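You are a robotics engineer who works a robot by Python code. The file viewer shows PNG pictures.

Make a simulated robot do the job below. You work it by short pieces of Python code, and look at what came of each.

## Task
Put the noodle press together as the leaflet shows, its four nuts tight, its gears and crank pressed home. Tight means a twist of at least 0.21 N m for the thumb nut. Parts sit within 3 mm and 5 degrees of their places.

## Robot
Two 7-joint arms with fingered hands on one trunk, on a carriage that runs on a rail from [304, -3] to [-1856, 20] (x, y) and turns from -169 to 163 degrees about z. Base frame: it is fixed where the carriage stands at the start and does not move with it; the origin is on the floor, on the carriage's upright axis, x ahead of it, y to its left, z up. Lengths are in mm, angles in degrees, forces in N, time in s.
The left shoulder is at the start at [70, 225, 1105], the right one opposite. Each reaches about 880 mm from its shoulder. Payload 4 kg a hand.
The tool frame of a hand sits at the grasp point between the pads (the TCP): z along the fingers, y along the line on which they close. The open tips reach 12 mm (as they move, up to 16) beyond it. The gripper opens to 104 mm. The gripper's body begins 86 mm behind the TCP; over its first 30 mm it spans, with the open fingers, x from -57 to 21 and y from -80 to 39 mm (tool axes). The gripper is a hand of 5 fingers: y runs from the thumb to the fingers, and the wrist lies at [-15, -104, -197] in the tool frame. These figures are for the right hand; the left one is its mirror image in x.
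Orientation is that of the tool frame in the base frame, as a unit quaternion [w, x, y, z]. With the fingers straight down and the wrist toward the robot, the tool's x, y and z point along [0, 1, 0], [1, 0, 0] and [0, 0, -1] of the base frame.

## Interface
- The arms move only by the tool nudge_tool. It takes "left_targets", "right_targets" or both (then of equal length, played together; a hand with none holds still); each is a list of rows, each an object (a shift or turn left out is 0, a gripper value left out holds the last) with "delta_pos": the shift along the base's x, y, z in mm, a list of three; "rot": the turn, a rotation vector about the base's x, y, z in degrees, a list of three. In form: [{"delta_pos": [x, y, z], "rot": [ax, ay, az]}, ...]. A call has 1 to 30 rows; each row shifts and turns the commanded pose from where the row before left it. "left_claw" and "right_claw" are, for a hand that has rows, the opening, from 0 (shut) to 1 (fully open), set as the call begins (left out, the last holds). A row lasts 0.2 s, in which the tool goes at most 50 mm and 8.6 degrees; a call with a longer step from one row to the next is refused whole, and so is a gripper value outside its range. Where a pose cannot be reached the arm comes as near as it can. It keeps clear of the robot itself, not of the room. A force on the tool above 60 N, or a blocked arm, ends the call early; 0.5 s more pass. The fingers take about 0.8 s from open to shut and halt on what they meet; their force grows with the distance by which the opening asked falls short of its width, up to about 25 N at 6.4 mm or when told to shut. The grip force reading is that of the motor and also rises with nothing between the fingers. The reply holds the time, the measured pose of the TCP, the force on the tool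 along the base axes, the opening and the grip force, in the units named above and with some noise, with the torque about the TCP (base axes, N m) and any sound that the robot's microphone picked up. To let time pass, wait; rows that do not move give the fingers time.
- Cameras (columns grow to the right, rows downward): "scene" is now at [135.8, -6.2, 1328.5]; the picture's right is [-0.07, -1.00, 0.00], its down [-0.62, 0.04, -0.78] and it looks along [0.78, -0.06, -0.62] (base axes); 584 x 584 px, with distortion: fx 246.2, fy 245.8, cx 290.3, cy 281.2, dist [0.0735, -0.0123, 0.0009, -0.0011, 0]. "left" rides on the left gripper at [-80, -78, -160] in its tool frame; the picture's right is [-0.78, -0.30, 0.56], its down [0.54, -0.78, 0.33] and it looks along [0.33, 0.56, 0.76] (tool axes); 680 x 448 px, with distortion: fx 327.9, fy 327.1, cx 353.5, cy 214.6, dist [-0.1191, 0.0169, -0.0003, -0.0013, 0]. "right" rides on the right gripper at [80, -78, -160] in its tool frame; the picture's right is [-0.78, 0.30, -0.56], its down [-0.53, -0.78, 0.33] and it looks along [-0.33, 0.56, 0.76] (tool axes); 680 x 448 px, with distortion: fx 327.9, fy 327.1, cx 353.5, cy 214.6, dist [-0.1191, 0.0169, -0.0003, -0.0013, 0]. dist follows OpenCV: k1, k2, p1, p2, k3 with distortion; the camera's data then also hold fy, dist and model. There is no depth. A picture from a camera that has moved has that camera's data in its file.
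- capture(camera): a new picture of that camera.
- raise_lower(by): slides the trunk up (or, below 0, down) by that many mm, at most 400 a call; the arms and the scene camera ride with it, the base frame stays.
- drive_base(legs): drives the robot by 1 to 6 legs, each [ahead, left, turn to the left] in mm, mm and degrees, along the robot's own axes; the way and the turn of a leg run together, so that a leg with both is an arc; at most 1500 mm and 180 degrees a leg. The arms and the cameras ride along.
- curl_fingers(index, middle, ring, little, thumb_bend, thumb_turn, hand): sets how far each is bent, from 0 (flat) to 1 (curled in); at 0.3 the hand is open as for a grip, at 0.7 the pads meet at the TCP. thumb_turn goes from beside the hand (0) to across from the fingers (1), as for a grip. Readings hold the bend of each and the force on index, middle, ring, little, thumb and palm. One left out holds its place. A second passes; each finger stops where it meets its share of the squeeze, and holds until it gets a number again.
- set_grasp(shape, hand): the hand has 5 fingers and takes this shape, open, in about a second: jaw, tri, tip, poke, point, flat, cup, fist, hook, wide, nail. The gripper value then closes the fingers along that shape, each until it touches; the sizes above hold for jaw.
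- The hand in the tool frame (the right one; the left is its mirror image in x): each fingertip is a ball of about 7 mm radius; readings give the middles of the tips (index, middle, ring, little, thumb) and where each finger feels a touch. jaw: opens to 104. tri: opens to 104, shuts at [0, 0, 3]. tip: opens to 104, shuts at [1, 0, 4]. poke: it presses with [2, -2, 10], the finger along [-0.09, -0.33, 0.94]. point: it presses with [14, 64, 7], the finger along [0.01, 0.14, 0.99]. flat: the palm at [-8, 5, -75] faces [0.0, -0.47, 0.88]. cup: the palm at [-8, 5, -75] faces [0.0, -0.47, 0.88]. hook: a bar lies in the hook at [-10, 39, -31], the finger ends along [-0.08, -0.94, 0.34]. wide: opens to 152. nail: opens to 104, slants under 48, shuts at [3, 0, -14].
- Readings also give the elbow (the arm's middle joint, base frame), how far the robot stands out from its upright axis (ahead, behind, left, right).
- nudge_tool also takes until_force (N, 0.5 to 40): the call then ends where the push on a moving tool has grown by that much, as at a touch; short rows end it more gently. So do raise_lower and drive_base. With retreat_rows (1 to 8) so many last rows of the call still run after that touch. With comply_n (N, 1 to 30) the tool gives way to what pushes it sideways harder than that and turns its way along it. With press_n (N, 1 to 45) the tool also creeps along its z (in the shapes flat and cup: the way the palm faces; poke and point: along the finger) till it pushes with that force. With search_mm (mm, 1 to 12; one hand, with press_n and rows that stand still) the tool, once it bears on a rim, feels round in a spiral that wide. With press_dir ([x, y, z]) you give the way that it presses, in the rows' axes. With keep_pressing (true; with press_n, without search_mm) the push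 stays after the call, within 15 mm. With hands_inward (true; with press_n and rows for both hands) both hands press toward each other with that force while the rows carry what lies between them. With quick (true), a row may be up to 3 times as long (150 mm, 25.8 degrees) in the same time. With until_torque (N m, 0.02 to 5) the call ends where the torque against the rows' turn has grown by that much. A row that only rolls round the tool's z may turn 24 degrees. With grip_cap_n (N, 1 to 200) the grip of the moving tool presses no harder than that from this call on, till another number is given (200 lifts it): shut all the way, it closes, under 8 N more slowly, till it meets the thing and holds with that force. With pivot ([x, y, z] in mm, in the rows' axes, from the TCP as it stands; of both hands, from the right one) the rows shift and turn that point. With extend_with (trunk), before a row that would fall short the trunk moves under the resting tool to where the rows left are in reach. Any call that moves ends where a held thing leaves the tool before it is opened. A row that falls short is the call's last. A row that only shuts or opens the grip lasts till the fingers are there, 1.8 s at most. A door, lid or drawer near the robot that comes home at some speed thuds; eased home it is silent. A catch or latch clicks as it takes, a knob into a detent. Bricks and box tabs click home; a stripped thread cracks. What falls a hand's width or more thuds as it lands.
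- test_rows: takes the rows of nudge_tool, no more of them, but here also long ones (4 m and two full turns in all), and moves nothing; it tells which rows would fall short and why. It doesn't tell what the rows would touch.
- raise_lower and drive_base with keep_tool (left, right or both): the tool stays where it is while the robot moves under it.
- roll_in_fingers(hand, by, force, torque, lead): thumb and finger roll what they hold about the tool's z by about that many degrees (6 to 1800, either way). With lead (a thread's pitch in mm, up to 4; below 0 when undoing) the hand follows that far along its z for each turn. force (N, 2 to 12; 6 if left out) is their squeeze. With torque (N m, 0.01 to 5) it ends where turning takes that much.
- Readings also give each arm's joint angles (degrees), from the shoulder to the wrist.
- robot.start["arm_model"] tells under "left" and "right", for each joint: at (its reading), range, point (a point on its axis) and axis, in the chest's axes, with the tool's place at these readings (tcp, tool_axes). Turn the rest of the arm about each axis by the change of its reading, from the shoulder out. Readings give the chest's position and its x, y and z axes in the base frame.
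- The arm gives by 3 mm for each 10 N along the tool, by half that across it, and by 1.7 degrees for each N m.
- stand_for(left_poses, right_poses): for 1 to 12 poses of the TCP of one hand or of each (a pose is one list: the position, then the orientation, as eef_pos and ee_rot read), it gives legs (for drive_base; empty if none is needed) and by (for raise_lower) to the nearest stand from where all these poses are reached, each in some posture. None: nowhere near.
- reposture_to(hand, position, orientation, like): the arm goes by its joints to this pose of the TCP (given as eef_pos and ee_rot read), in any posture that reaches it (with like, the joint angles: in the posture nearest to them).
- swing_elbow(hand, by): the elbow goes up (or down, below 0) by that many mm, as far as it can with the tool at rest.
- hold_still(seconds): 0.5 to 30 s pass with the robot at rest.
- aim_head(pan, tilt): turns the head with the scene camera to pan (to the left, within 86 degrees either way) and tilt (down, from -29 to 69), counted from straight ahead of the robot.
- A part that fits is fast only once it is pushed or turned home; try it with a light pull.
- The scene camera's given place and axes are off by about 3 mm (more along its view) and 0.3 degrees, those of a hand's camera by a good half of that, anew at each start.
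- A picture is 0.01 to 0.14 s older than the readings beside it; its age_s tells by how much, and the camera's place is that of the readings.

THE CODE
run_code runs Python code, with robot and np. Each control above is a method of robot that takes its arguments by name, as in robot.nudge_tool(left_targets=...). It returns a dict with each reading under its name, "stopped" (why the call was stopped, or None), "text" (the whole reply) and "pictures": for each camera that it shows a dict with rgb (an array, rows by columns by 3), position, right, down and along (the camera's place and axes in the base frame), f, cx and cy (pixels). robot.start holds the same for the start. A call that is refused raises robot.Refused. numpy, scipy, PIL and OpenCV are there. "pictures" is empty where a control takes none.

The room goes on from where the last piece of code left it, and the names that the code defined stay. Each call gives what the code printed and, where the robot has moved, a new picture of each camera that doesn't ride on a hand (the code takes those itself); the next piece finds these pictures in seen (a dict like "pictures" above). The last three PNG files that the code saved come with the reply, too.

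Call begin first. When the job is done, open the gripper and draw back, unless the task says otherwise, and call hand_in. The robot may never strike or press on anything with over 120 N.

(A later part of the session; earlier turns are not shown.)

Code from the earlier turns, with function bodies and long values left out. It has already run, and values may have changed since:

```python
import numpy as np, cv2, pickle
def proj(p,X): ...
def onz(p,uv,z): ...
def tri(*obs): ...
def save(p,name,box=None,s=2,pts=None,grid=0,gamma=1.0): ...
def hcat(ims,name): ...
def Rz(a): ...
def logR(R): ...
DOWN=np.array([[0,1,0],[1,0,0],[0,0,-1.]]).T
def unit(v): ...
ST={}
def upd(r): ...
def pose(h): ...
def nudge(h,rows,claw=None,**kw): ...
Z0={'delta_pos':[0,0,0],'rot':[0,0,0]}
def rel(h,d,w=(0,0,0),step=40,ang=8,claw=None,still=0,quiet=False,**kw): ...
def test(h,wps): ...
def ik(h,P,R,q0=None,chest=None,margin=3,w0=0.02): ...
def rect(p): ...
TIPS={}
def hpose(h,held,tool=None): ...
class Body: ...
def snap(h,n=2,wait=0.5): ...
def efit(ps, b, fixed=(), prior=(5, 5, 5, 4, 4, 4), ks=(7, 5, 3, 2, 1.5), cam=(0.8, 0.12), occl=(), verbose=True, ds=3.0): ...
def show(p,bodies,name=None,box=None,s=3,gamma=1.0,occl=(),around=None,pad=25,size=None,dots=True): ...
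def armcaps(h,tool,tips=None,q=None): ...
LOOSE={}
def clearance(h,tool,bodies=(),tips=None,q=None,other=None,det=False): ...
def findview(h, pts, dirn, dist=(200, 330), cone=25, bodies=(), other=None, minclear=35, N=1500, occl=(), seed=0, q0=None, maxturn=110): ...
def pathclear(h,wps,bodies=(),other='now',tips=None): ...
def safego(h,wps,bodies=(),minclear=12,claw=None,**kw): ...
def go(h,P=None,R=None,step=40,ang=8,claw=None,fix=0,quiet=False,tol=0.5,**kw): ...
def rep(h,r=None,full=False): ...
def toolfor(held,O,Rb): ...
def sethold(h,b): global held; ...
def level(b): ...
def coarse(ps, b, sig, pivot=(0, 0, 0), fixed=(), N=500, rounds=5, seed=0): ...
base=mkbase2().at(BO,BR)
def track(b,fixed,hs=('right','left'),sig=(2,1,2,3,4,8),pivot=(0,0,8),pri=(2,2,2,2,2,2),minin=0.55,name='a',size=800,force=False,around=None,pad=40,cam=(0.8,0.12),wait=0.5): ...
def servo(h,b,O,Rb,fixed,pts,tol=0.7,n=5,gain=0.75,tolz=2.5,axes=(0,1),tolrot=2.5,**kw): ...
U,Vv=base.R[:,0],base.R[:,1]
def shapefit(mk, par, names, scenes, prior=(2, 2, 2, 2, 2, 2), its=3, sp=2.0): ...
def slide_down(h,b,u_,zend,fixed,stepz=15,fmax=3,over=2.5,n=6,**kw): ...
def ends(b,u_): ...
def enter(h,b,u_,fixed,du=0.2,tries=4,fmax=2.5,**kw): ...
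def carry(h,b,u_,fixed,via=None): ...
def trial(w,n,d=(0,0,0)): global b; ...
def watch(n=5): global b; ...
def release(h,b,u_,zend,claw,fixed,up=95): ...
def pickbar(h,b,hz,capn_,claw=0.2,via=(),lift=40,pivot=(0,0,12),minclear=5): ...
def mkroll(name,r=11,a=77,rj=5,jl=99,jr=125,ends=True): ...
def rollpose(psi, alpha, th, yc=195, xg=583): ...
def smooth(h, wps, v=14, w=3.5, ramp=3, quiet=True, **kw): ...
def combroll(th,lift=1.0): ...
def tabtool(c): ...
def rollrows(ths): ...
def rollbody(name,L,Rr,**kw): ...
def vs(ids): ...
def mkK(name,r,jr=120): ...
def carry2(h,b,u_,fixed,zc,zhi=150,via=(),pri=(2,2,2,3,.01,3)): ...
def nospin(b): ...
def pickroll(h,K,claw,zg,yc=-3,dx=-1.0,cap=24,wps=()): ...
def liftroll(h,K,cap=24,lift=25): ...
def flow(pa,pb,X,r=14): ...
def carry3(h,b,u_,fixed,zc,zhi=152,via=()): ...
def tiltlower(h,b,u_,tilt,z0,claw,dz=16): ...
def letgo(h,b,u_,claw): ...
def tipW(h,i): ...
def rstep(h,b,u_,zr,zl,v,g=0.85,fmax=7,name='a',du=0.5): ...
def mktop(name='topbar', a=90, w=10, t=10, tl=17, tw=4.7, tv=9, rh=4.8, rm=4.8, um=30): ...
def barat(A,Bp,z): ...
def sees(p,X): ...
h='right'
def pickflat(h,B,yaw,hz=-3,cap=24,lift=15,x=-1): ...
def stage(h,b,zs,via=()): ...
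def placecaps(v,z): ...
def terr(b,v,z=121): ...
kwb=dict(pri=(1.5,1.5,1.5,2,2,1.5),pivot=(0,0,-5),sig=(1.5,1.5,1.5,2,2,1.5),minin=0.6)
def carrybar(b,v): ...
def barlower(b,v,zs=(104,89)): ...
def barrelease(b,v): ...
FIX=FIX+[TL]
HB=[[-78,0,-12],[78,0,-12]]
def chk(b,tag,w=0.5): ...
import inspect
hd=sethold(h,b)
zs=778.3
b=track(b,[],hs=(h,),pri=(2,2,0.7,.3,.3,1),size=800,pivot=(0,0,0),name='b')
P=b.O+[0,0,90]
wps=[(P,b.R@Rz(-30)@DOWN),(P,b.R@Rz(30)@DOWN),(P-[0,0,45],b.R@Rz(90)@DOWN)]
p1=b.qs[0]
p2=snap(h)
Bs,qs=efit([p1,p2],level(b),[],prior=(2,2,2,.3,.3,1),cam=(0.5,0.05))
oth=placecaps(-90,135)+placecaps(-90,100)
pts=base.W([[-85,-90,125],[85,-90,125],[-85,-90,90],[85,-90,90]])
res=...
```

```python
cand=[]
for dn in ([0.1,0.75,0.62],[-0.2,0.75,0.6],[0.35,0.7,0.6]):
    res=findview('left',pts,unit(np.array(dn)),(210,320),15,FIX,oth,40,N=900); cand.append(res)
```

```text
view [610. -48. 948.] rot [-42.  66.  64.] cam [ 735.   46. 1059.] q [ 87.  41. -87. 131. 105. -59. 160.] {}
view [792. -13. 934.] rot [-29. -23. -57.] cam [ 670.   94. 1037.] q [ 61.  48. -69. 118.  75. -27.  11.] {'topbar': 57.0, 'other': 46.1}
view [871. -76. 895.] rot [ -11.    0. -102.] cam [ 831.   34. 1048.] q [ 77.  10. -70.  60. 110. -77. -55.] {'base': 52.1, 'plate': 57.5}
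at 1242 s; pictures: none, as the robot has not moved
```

```python
VL2=cand[1]
P,R=pose('left'); wps=[(P+[0,0,125],R),VL2]
r=safego('left',wps,FIX,minclear=15); rep('left',full=True)
p=snap('left'); show(p,FIX,'b',size=1000)
Bs=Bs.at([Bs.O[0],Bs.O[1],777.3],Bs.R)
b=pickflat(h,Bs,90,hz=-3.5,cap=14,x=-1)
```

```text
path {'plate': 56.7, 'scraper': 57.8, 'roller': 54.8, 'roller2': 58.5, 'topbar': 51.1, 'base': 49.1} ikerr 0.0 q [ 63.  49. -71. 118.  76. -26.  12.]
l P[792.4, -14.8, 933.2] F[0.4, 1.0, 0.0] T[0.01, -0.01, 0.01] gap 36.5 ff[0.0, 0.0, 0.0, 0.1, 0.0]
   j[63.3, 48.3, -70.9, 117.9, 75.6, -25.9, 11.5] z[0.093, -0.572, -0.815] y[0.492, -0.685, 0.537] elbow[589.0, 461.2, 1000.3]
   tips[[-9.4, 24.8, 4.0], [8.8, 25.1, 4.8], [25.4, -7.5, -55.0], [36.9, -7.5, -61.7], [0.0, -26.1, 3.0]]
r P[773.0, -302.7, 773.5] F[0.1, 0.4, -0.1] T[0.0, 0.02, -0.01] gap 37.5 ff[0.1, 0.0, 0.0, 0.1, 0.0]
[-0.85  1.89 -3.8 ]
r P[772.9, -303.0, 773.2] F[0.4, -0.5, -0.9] T[0.0, 0.01, -0.02] gap 15.8 ff[6.0, 5.7, 0.0, 0.0, 11.9]
[[8.5, 8.3, 4.1], [-9.1, 9.1, 3.4], None, None, [0.4, -11.7, 2.8]]
r P[773.0, -302.4, 789.6] F[-0.4, -0.3, -1.6] T[0.0, -0.01, 0.01] gap 15.5 ff[6.3, 5.9, 0.0, 0.0, 12.2]
TCP in part [ 0.25  2.14 -4.43] [ 0.45 -0.77 -1.37] 0.93
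at 1255 s; pictures: scene, b.png, a.png
```

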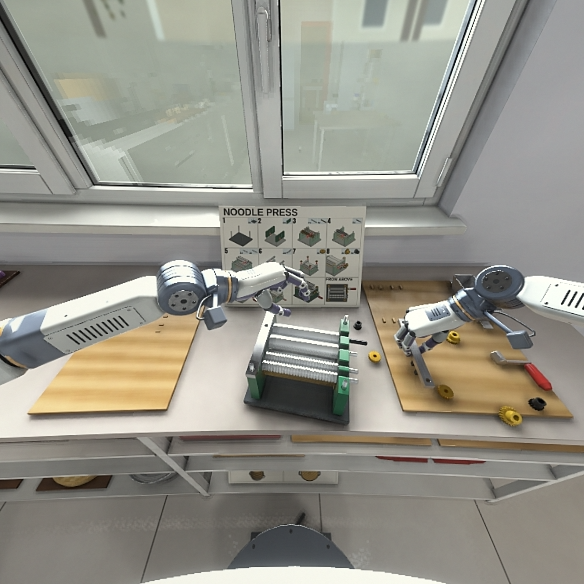

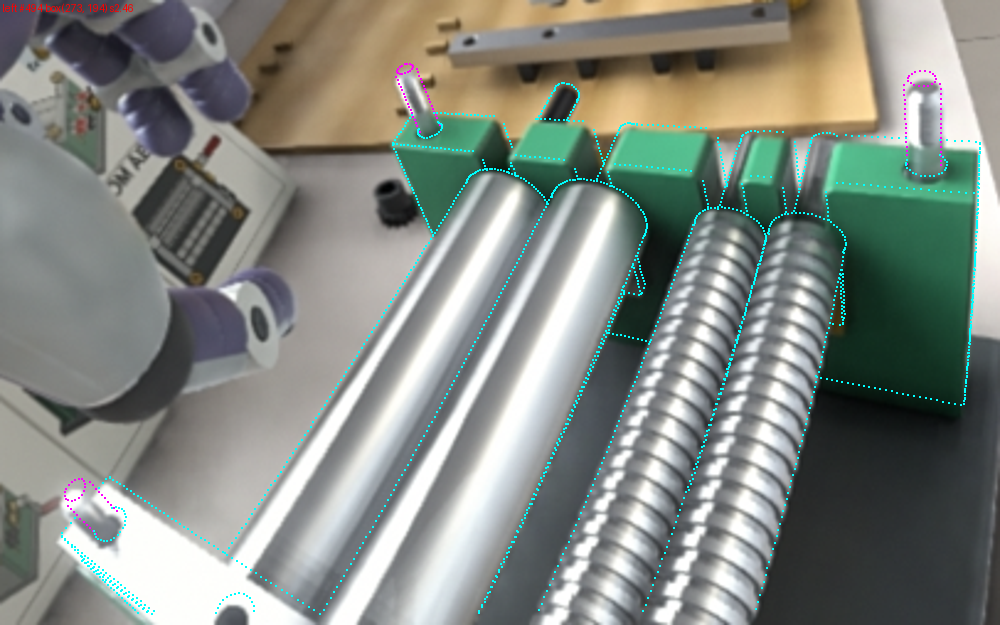

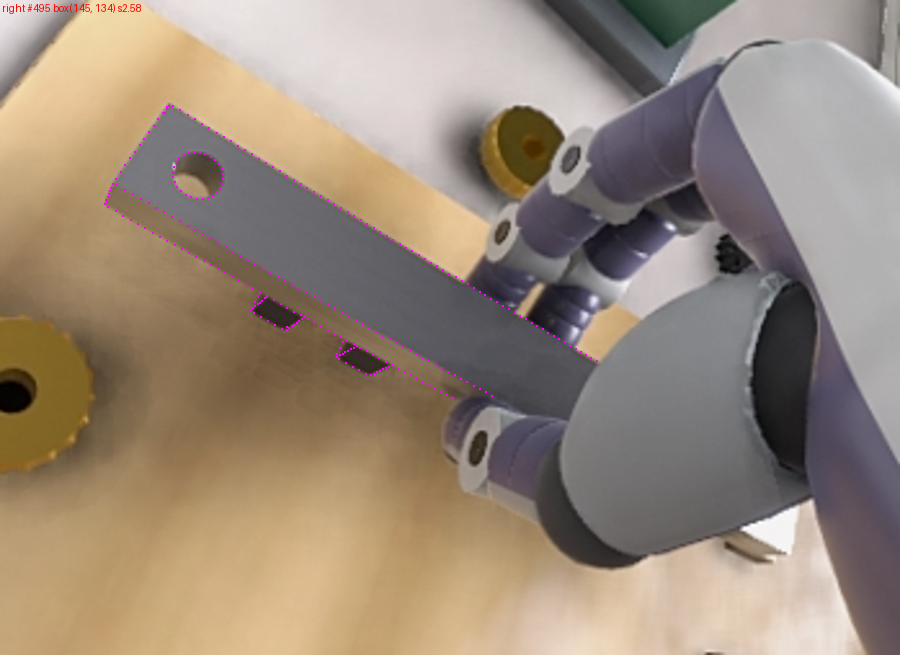

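```python
v=-89.8; hd=sethold(h,b); Pt,Rt=toolfor(hd,base.W([0,v,140]),base.R)
w1=toolfor(hd,base.W([55,-250,140]),base.R); wps=[w1,(Pt+[0,0,8],Rt),(Pt,Rt)]
print(pathclear(h,wps,FIX)); print(test(h,wps)[:40])
ims=[]; r=smooth(h,[w1],v=11,w=2); b=chk(b.at(*hpose(h,hd)),'up'); assert not r['stopped'] and b.score>.7
hd=sethold(h,b); Pt,Rt=toolfor(hd,base.W([0,v,140]),base.R)
r=smooth(h,[(Pt+[0,0,6],Rt)],v=11,w=2); rep(h,r)
b=track(b.at(*hpose(h,hd)),FIX,**kwb); e=terr(b,v)
```

```text
path {'base': 49.7, 'plate': 30.5, 'roller2': 47.1, 'roller': 36.5, 'cutter2': 46.5, 'other': 43.0, 'cutter': 55.7, 'scraper': 57.9, 'comb': 60.0} ikerr 0.0 q [ 109.   54. -116.  122.  108.  -41.  -21.]
(30.5, 0.0028414551054254072)
every row is in reach
right fingertips a
coarse [-1.2  2.1 -0.8  2.  -3.1 -2.4]
inliers 0.34, after search 0.92
up TCP in part [ 1.66  0.2  -3.86] rot [ -7.84  15.38 -43.53] 0.92 [[8.6, 8.7, 4.2], [-8.8, 8.8, 4.2], None, None, [0.9, -11.0, 3.3]] [7.1, 5.1, 0.0, 0.0, 12.1, 0.1] [ 0.4  0.5 -0.2] [0.9, -16.0, 3.4]
r P[728.0, -117.8, 903.8] F[-0.2, -0.6, -1.3] T[-0.01, 0.01, 0.03] gap 15.6 ff[6.9, 5.5, 0.0, 0.0, 12.6]
holes [[1.0, -2.0, 22.5], [0.6, 3.3, 13.0]] rot [-0.2  3.5  2. ] inl 0.84 TCP [ 0.4  1.1 -5.5]
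at 1263 s; pictures: scene, a.png
```

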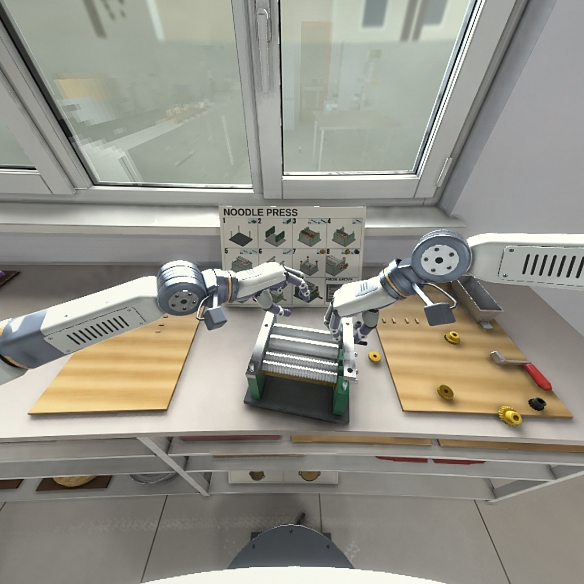

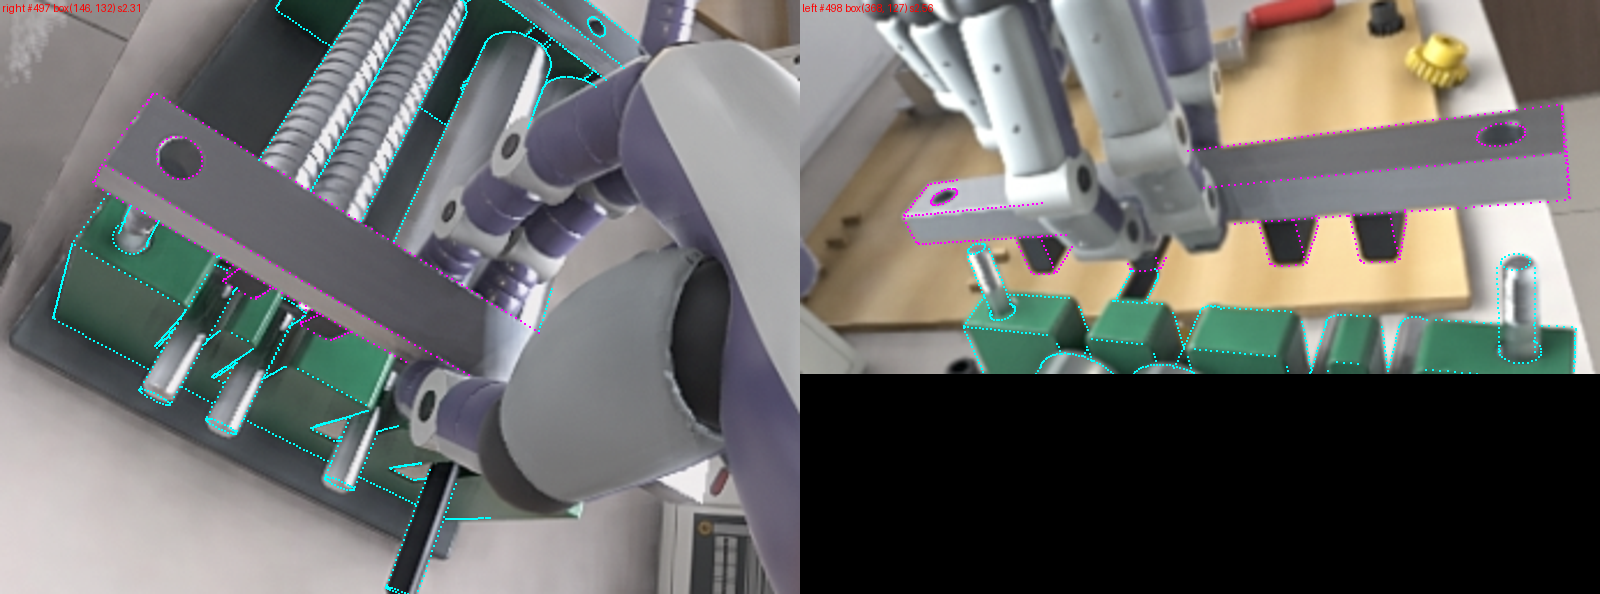

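```python
b=servo(h,b,base.W([0,v,137.5]),base.R,FIX,HB,tol=.6,n=6,tolz=1.5,**kwb); e=terr(b,v); print(b.ok)
```

```text
cmd [ -1.2  -0.4 -11.9] [-0.4 -3.1 -1.8] err [[-1.7, -0.6, 1.8], [-1.7, 0.3, 0.1]] rot [-0.4  0.6  0.3] inl 0.86 F [-0.5  0.1 -1.7]
cmd [ 1.2 -0.1 -0.7] [ 0.2 -0.5 -0.2] err [[-1.0, -0.7, 0.2], [-1.0, 0.1, -0.3]] rot [-0.4  0.2  0.3] inl 0.82 F [-0.3 -0.7 -1.7]
cmd [0.7 0.1 0. ] [ 0.2 -0.2 -0.2] err [[0.1, 0.5, -0.1], [0.1, -0.2, -1.0]] rot [-0.   0.3 -0.3] inl 0.83 F [ 0.5  0.1 -1.7]
holes [[0.1, 0.5, 4.4], [0.1, -0.2, 3.5]] rot [-0.   0.3 -0.3] inl 0.83 TCP [ 0.3  1.4 -5.5]
True
at 1267 s; pictures: scene, a.png
```

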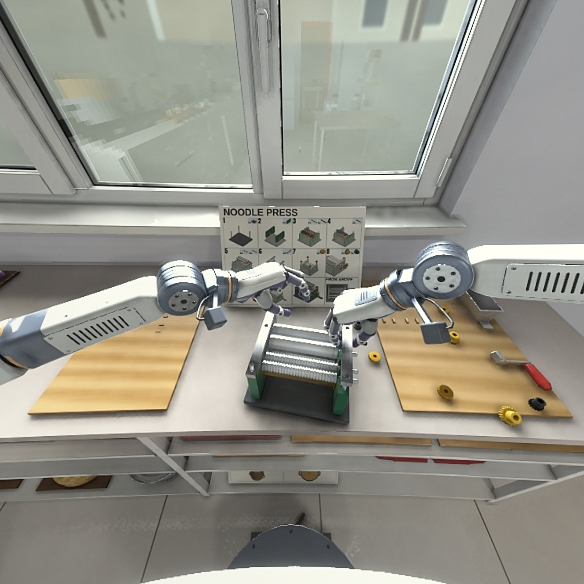

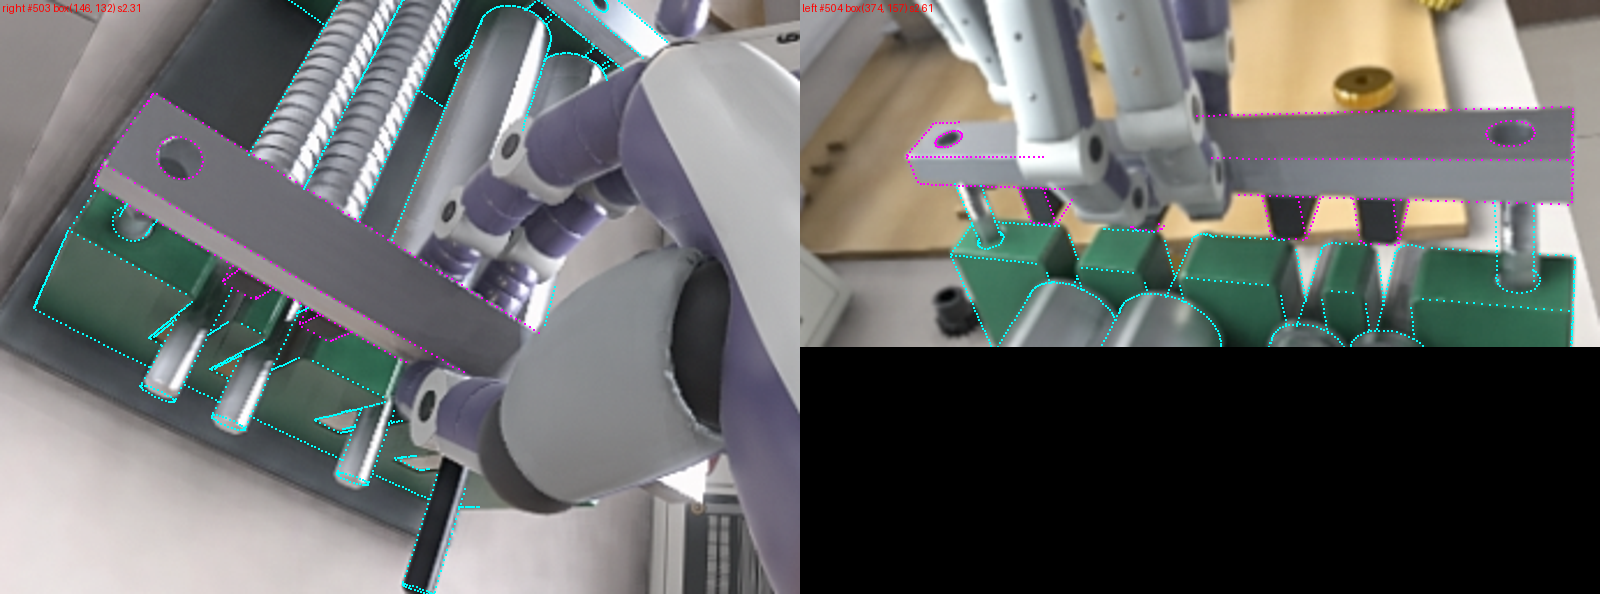

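```python
hd=sethold(h,b); r=rel(h,[0,0,-11],step=1,until_force=4)
b=track(b.at(*hpose(h,hd)),FIX,**kwb); e=terr(b,v)
```

```text
r P[726.2, -118.3, 878.6] F[-0.7, -0.3, -1.1] T[-0.02, 0.0, 0.04] gap 15.6 ff[6.9, 5.6, 0.0, 0.1, 12.6]
holes [[0.1, 0.9, -7.0], [0.1, 0.9, -7.9]] rot [0.1 0.3 0. ] inl 0.86 TCP [-0.2  0.4 -5.5]
at 1270 s; pictures: scene, a.png
```

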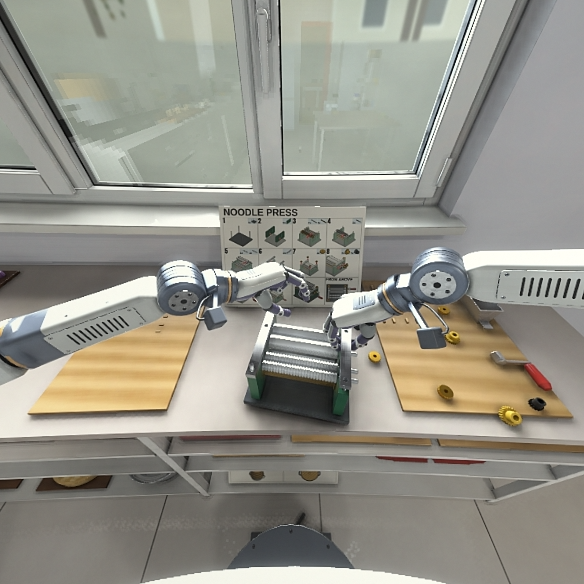

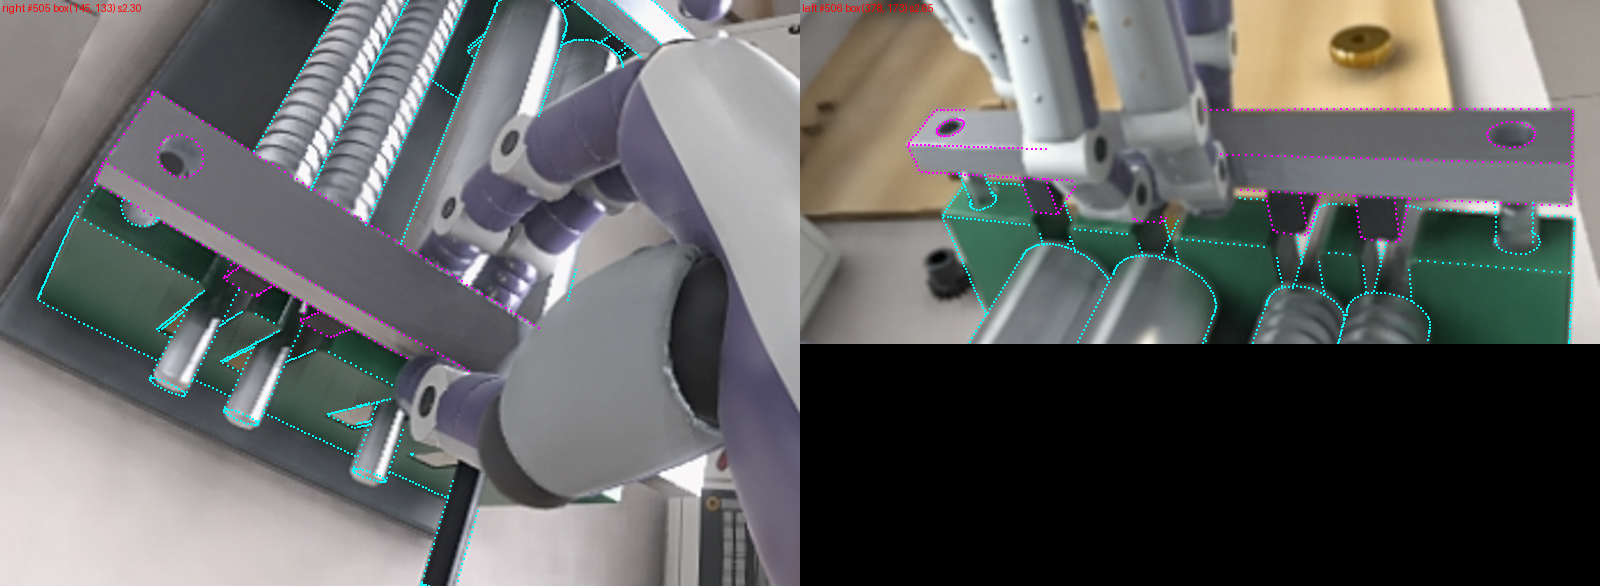

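```python
b=barlower(b,v,zs=(105,92.5))
```

```text
r P[725.4, -117.9, 870.2] F[-0.5, 0.1, -1.2] T[0.01, -0.01, 0.03] gap 15.6 ff[6.9, 5.5, 0.1, 0.0, 12.5]
coarse [ 0.4 -0.2 -5.2 -0.5 -0.3  0.1]
inliers 0.59, after search 0.84
holes [[-0.0, -0.0, 10.4], [-0.0, 0.0, 10.2]] rot [-0.   0.1  0. ] inl 0.84 TCP [-0.9  1.4 -2.8]
r P[726.8, -117.8, 858.0] F[-1.1, -0.9, -0.1] T[0.01, -0.01, 0.01] gap 15.6 ff[7.0, 5.8, 0.0, 0.0, 12.5]
   STOP=stopped in row 8 (right hand) by asked force :: 
holes [[-0.1, 0.4, 0.8], [-0.1, -0.0, 0.4]] rot [ 0.4  0.2 -0.1] inl 0.81 TCP [ 0.8  1.7 -5.2]
at 1275 s; pictures: scene, a.png
```

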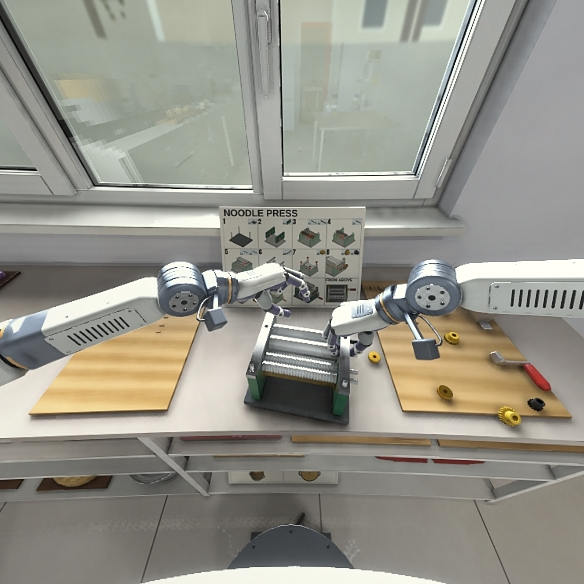

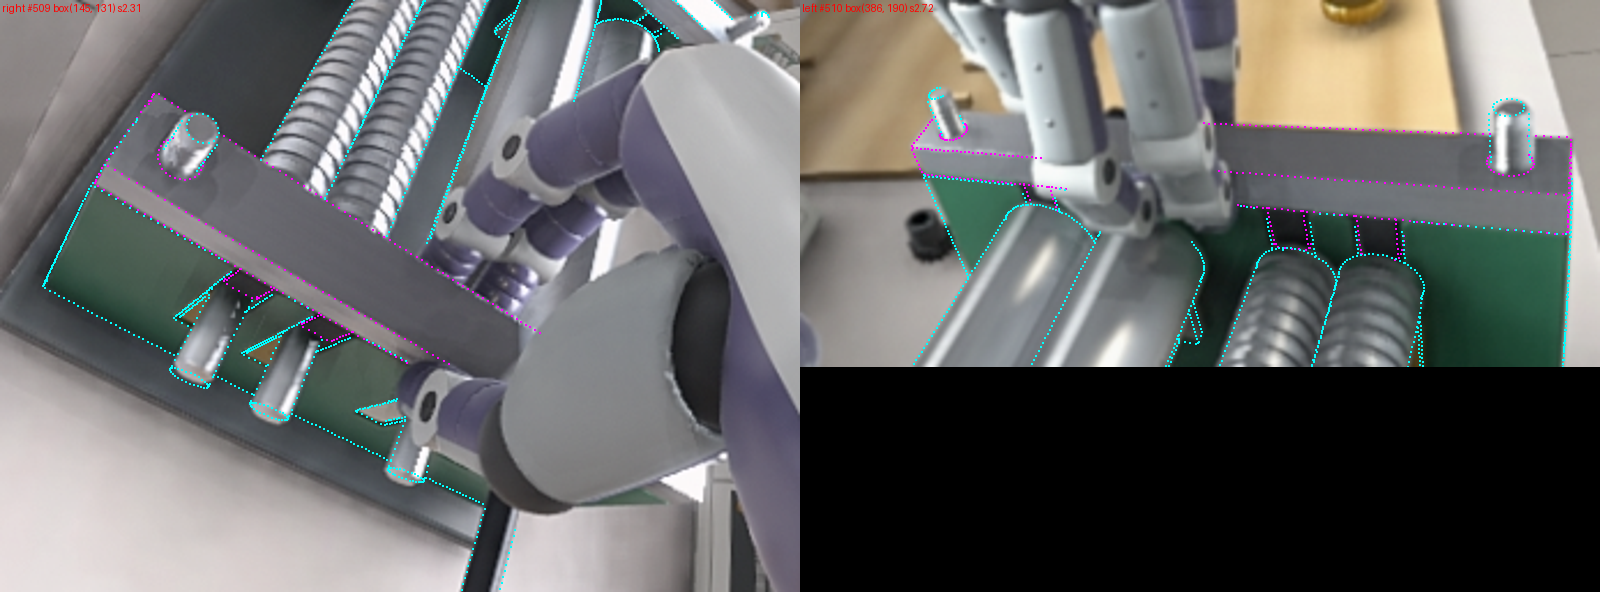

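```python
r=nudge(h,[Z0]*3,claw=0.30); rep(h,r)
r=rel(h,[0,0,25],step=5,quiet=True,until_force=4); assert not r['stopped']
rel(h,-Vv*15+[0,0,30],step=12,quiet=True)
b=track(b.at(base.W([0,v,104.6]),base.R),FIX,**kwb); e=terr(b,v,92.6)
TR=b.at(base.W([0,v,104.6]),base.R); TR.name='topbarR'; FIX=FIX+[TR]
p=b.qs[0]; save(p,'b',s=2)
```

```text
r P[727.0, -119.6, 858.2] F[0.2, -0.7, 0.3] T[0.0, -0.01, -0.02] gap 32.0 ff[0.1, 0.0, 0.0, 0.1, 0.0]
holes [[-0.2, 0.5, 0.3], [-0.2, -0.2, 0.0]] rot [ 0.4  0.1 -0.2] inl 0.88 TCP [  0.  -15.3  50.6]
at 1280 s; pictures: scene, a.png, b.png
```

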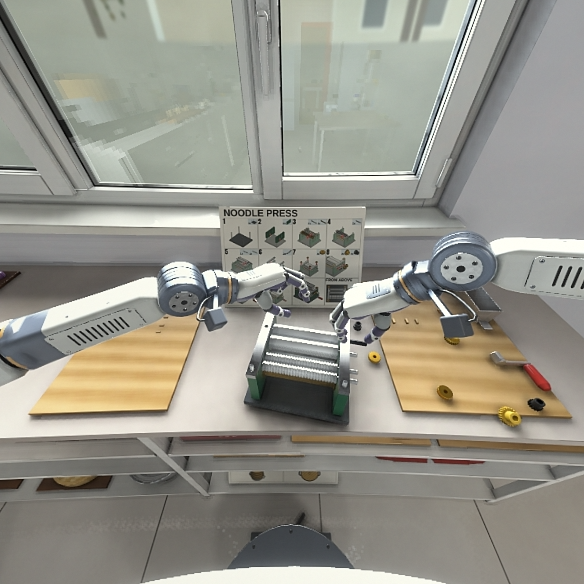

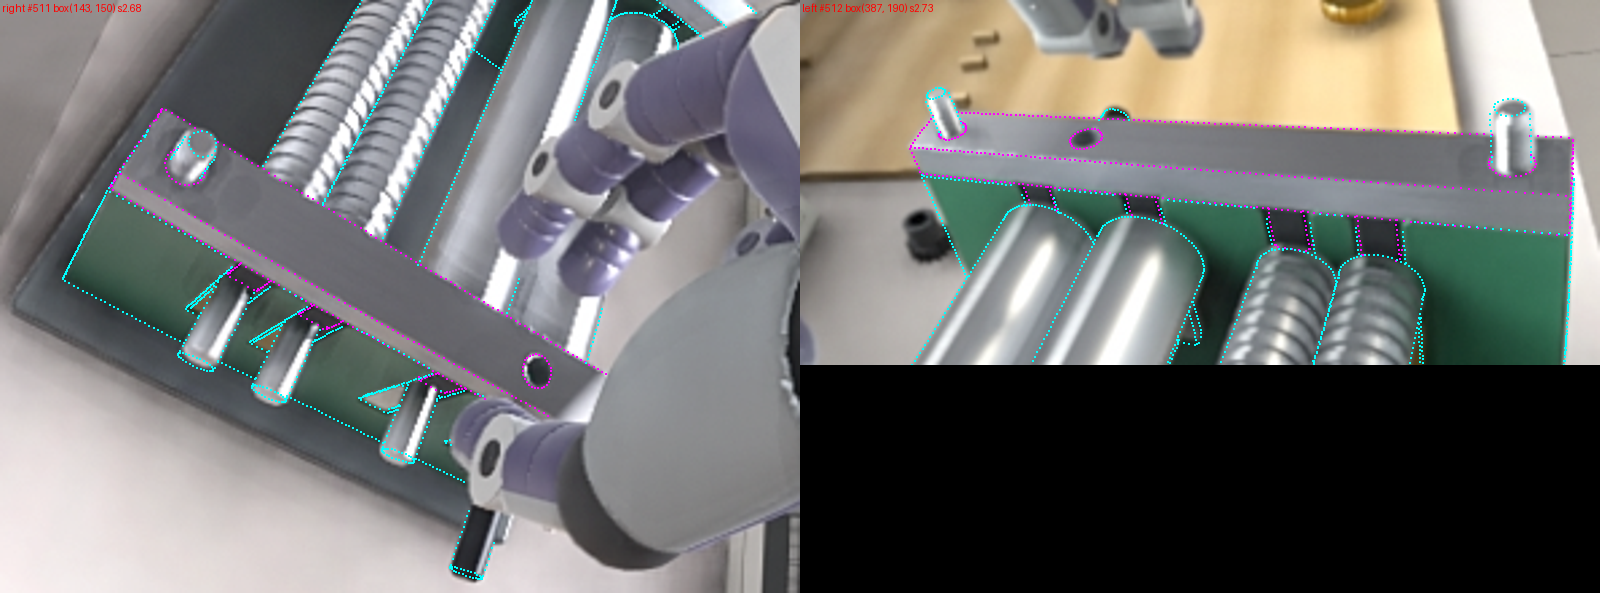

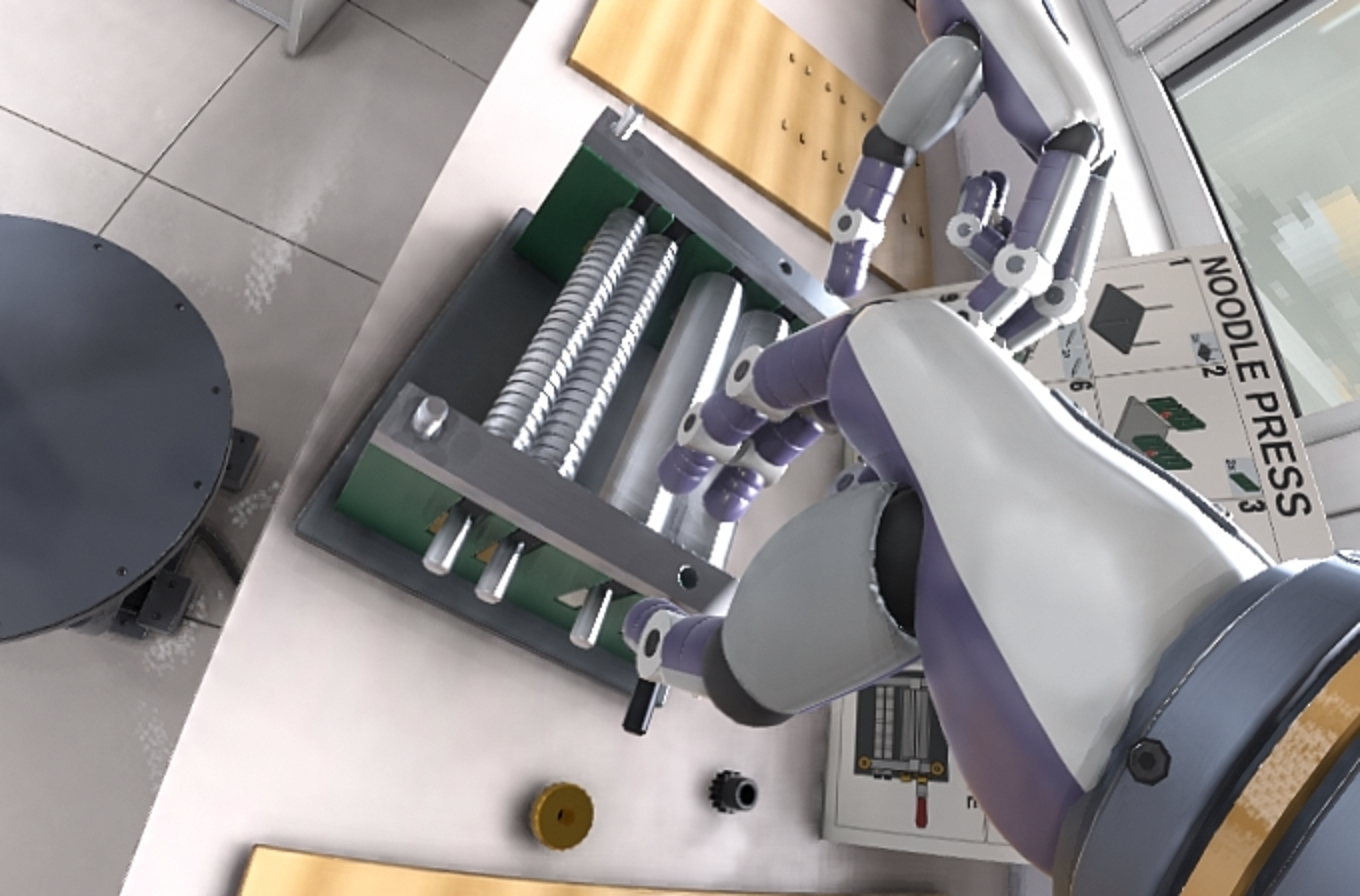

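```python
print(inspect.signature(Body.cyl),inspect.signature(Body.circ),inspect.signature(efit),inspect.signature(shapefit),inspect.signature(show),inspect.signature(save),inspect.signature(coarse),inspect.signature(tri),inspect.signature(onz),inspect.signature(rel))
print(LOOSE if not isinstance(LOOSE,list) else [x.name for x in LOOSE], list(TIPS.keys()))
n1=np.array([775.5,-218.7,754])
wps=[(n1+[0,0,150],Rz(60)@DOWN),(n1+[10,-10,70],Rz(45)@DOWN)]
safego(h,wps,FIX,minclear=12)
r=robot.set_grasp(shape='tip',hand=h); upd(r); r=nudge(h,[Z0]*3,claw=0.42); rep(h,r,full=True)
pa=snap(h,3)
safego(h,[(n1+[10,-20,70],Rz(0)@DOWN)],FIX,minclear=12); pb=snap(h,3)
ims=[]
for p in (pa,pb):
    c=proj(p,[n1])[0]; ims.append(save(p,None,box=(int(c[0]-50),int(c[1]-50),int(c[0]+50),int(c[1]+50)),s=8))
hcat(ims,'a'); save(pb,'b',s=2)
```

```text
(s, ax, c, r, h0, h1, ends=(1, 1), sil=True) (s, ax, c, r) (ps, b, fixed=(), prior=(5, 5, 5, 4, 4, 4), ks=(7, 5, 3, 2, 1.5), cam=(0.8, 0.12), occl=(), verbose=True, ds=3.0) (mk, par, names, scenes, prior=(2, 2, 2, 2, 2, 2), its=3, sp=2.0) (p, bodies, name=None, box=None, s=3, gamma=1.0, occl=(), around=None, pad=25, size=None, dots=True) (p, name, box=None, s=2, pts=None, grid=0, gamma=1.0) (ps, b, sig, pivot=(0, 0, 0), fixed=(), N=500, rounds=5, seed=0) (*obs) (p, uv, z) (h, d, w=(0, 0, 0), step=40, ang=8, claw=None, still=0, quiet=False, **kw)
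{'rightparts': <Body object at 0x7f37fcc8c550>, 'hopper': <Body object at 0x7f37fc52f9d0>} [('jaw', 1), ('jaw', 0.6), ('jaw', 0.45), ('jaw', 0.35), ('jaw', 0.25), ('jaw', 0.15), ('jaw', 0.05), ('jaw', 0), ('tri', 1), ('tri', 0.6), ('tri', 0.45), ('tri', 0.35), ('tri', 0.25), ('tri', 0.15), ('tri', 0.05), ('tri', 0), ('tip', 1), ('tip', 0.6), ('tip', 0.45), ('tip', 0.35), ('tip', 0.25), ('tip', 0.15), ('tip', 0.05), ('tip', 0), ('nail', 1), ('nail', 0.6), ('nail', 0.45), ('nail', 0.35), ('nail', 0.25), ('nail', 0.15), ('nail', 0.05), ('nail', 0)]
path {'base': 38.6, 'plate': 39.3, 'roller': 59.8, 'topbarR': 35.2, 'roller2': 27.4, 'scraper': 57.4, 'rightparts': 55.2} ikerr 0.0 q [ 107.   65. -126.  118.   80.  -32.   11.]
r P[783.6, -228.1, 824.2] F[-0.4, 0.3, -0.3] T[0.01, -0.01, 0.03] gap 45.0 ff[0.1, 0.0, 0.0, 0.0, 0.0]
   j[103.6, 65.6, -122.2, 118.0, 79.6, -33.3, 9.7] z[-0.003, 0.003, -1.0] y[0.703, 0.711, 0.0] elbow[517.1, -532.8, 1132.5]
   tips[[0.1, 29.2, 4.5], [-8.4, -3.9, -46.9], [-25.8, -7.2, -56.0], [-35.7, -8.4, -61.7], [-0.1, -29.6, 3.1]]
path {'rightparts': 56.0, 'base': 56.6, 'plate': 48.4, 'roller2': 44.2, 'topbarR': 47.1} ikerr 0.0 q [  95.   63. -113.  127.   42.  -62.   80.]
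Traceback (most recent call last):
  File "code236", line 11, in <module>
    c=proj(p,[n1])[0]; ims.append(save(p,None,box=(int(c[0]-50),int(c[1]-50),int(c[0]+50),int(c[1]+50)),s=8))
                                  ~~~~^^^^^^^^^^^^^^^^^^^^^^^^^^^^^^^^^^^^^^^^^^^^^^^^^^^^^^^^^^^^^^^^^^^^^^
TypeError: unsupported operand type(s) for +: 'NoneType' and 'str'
at 1288 s; pictures: scene
```

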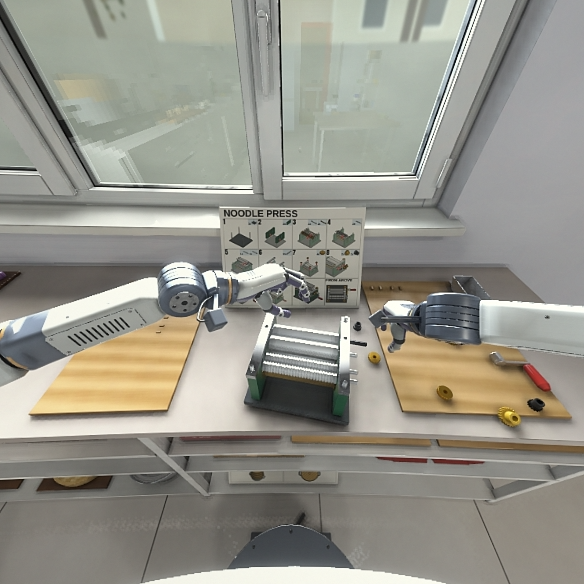

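```python
def crop(p,X,half=50,size=800,bodies=(),gamma=.8,dots=True):
    c=proj(p,np.atleast_2d(X))[0]; return show(p,list(bodies),box=(int(c[0]-half),int(c[1]-half),int(c[0]+half),int(c[1]+half)),s=size/(2*half),gamma=gamma,dots=dots)
def mknut(r=14,t=12,rh=4.3,name='nut'):
    B=Body(name); B.cyl(2,[0,0,0],r,-t,0); B.circ(2,[0,0,0],rh); return B
NUT=mknut(); N1=NUT.at(n1,np.eye(3))
N1,qs=efit([pa,pb],N1,[],prior=(3,3,2,.2,.2,.01),cam=(0.5,0.05))
hcat([crop(q,n1,40,800,[N1]) for q in qs],'a'); save(pb,'b',s=2); print(N1.O)
```

```text
efit d [ 0.66  0.2  -0.93  0.   -0.    0.  ] sd [0.59 0.44 1.28 0.2  0.2  0.01] inl 141/175 fixed 0/0 cam [[-0.3, -0.1, -0.1, 0.0, -0.0, 0.0], [0.3, -0.1, 0.1, 0.0, 0.0, -0.0]]
[ 776.16 -218.5   753.07]
at 1288 s; pictures: a.png, b.png
```

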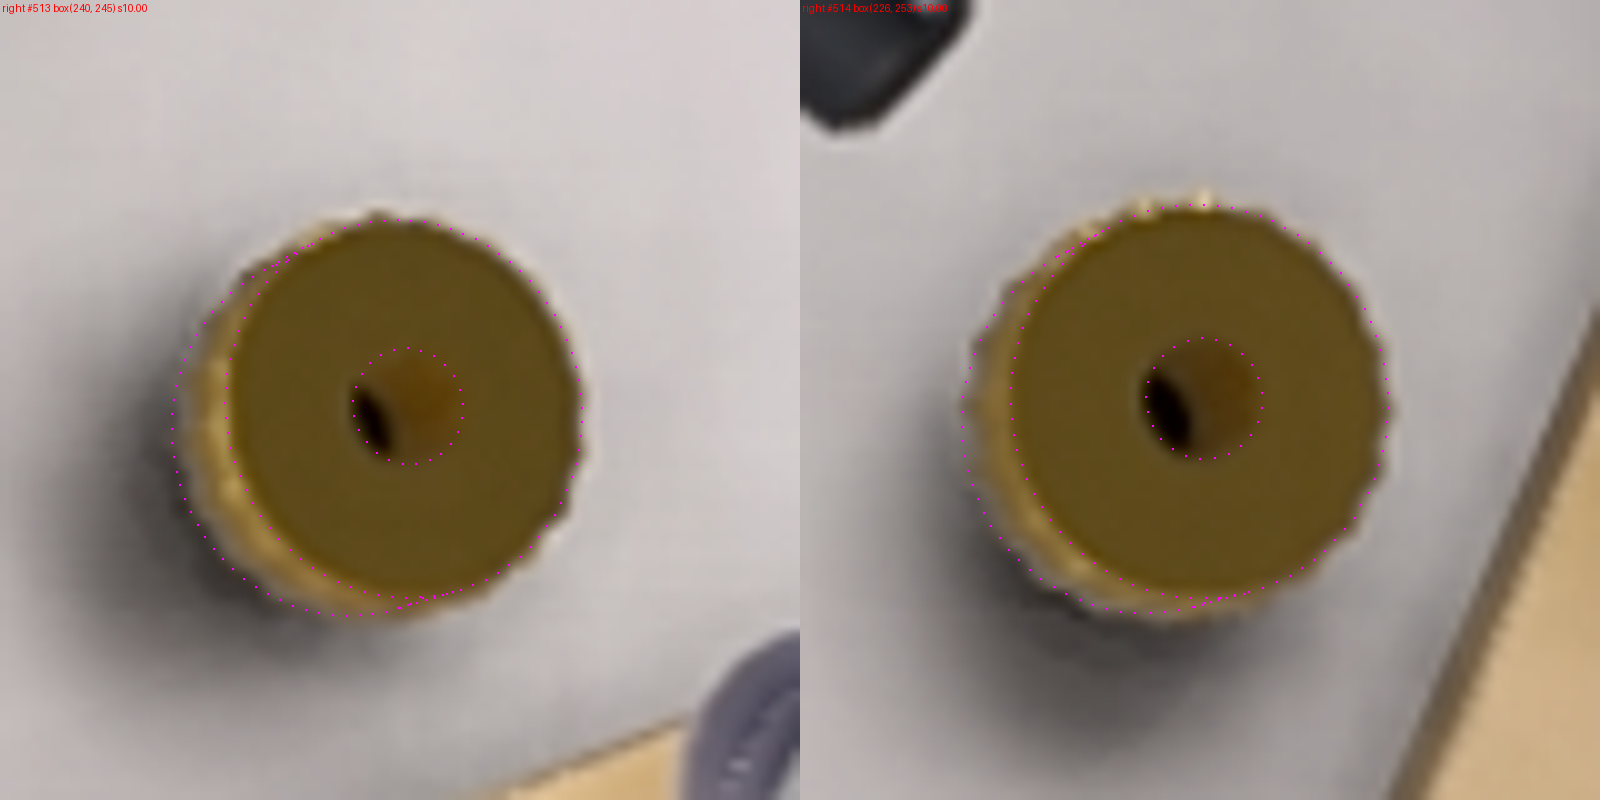

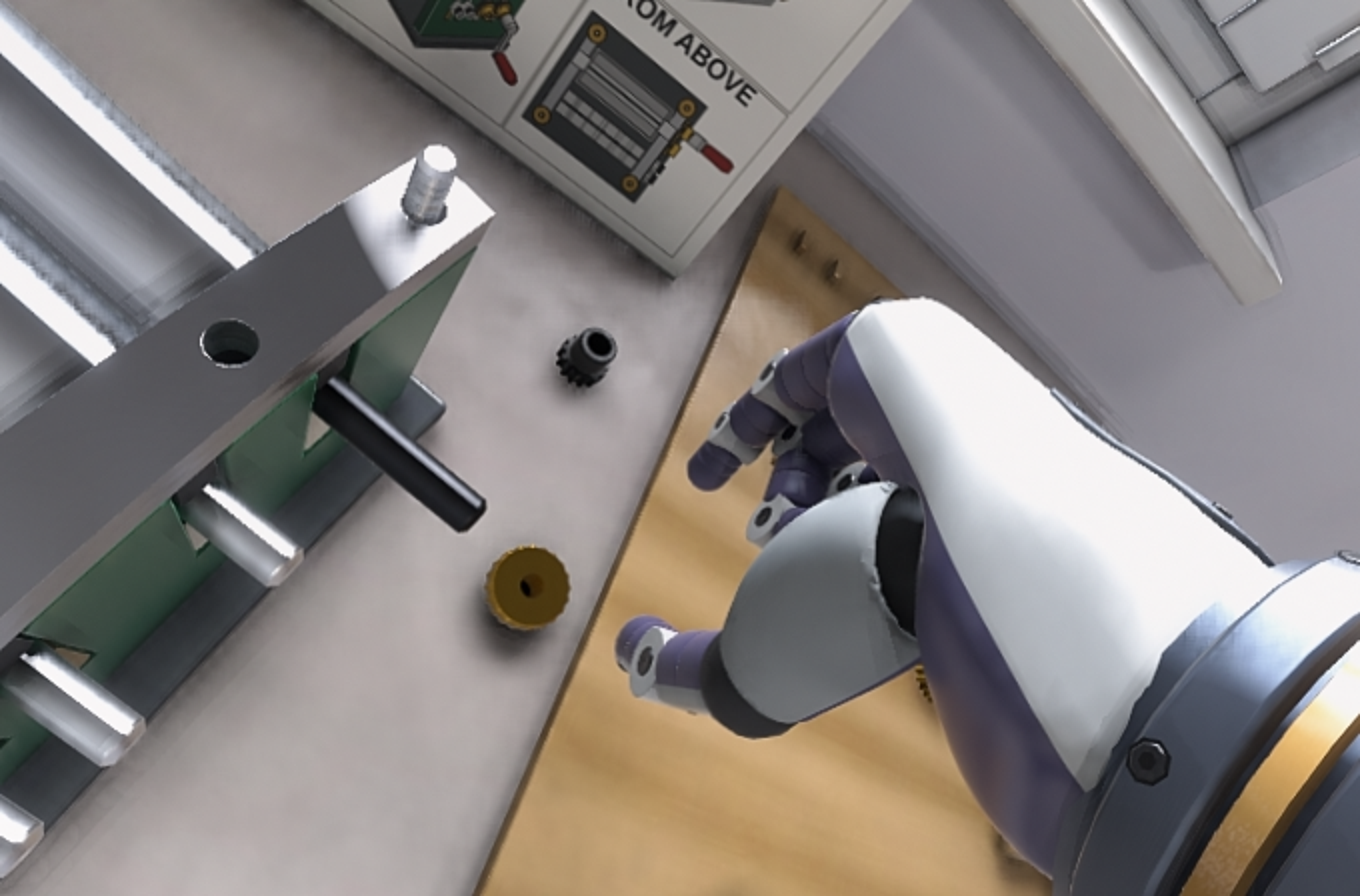

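```python
NUT=mknut(14.2,12,4.2); N1=NUT.at([776.1,-218.5,753.8],np.eye(3))
Rg=Rz(15)@DOWN
wps=[(N1.O+[0,0,30],Rg),(N1.O+[0,0,0],Rg)]
print(pathclear(h,wps,FIX))
go(h,*wps[0],step=12,fix=1); go(h,N1.O+[0,0,12],Rg,step=4,fix=1,until_force=4)
kwn=dict(pri=(2,2,1,.3,.3,.01),pivot=(0,0,-6),sig=(1.5,1.5,1,.3,.3,.01),minin=.5)
b=track(N1,[],hs=(h,),name=None,**kwn); print(b.O,b.score, pose(h)[0]-b.O)
crop(b.qs[0],b.O,90,900,[b]).save('a.png')
```

```text
path {'room': -1.2, 'rightparts': 1.5, 'roller2': 25.6, 'base': 37.6, 'plate': 47.5, 'roller': 55.9, 'topbarR': 46.7} ikerr 0.0 q [  87.   60. -118.  123.   32.  -48.   74.]
(-1.2, 0.0019733455013308545)
r P[775.7, -218.9, 784.7] F[-0.4, -0.5, -0.7] T[0.0, 0.02, 0.05] gap 44.8 ff[0.0, 0.0, 0.0, 0.0, 0.0]
r P[774.8, -219.2, 767.2] F[-0.9, -0.7, -0.2] T[0.0, 0.0, -0.06] gap 44.8 ff[0.0, 0.1, 0.1, 0.0, 0.1]
[ 777.19 -218.32  753.39] 0.8333333333333334 [-2.29 -0.88 13.81]
at 1292 s; pictures: scene, a.png
```

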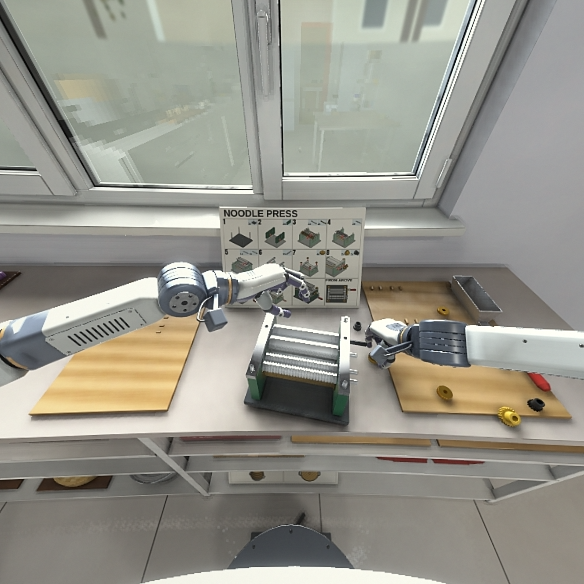

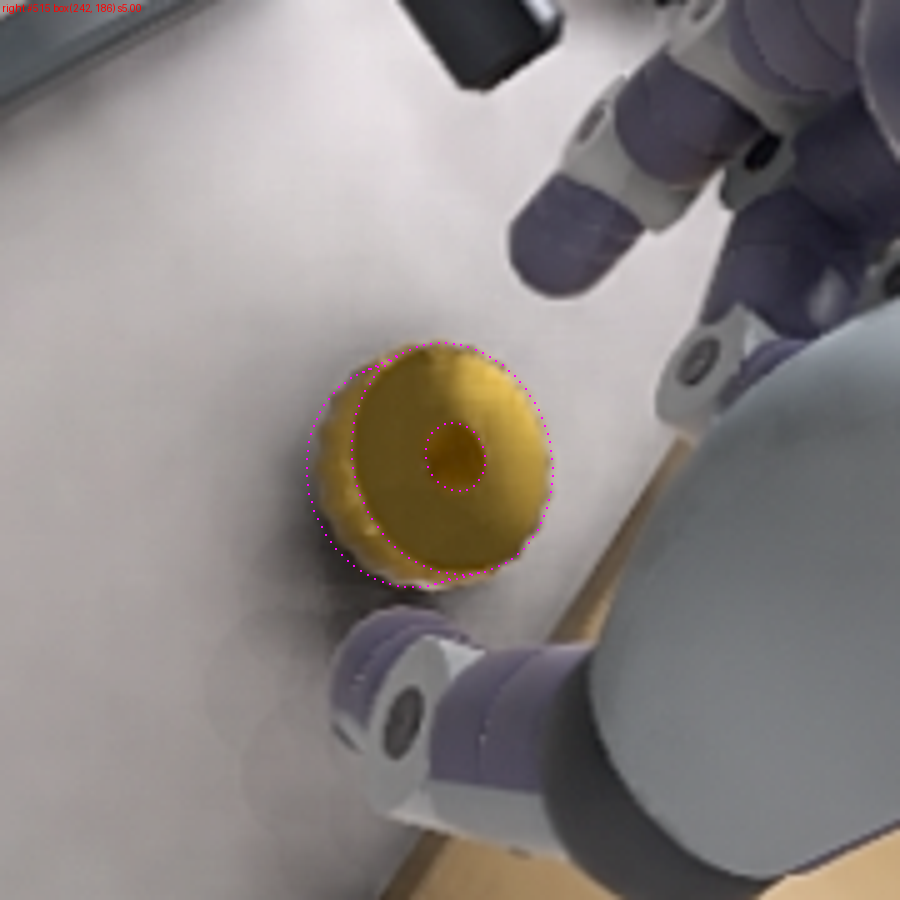

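```python
P,R=pose(h); d=b.O-P
r=rel(h,[d[0],d[1],-9],step=3,until_force=4)
r=rel(h,[0,0,-8],step=1,until_force=3); print(ST[h+'_touch'])
b=track(b,[],hs=(h,),name=None,**kwn); print(b.O,b.score, pose(h)[1].T@(b.O-pose(h)[0]))
crop(b.qs[0],b.O,90,900,[b]).save('a.png')
```

```text
r P[778.7, -218.2, 757.4] F[-1.1, -0.8, -0.2] T[-0.04, 0.05, -0.04] gap 44.8 ff[0.1, 0.0, 0.0, 0.0, 0.1]
r P[779.0, -219.8, 752.2] F[-0.2, 0.0, 0.7] T[0.03, 0.02, 0.01] gap 44.7 ff[0.1, 0.0, 0.0, 0.0, 0.2]
   STOP=stopped in row 8 (right hand) by asked force :: 
[[9.1, 8.7, 4.2], [-9.4, 9.3, 4.0], None, None, [0.9, -10.8, 3.2]]
[ 776.62 -219.68  752.89] 0.8426966292134831 [ 0.84 -2.24 -0.7 ]
at 1296 s; pictures: scene, a.png
```

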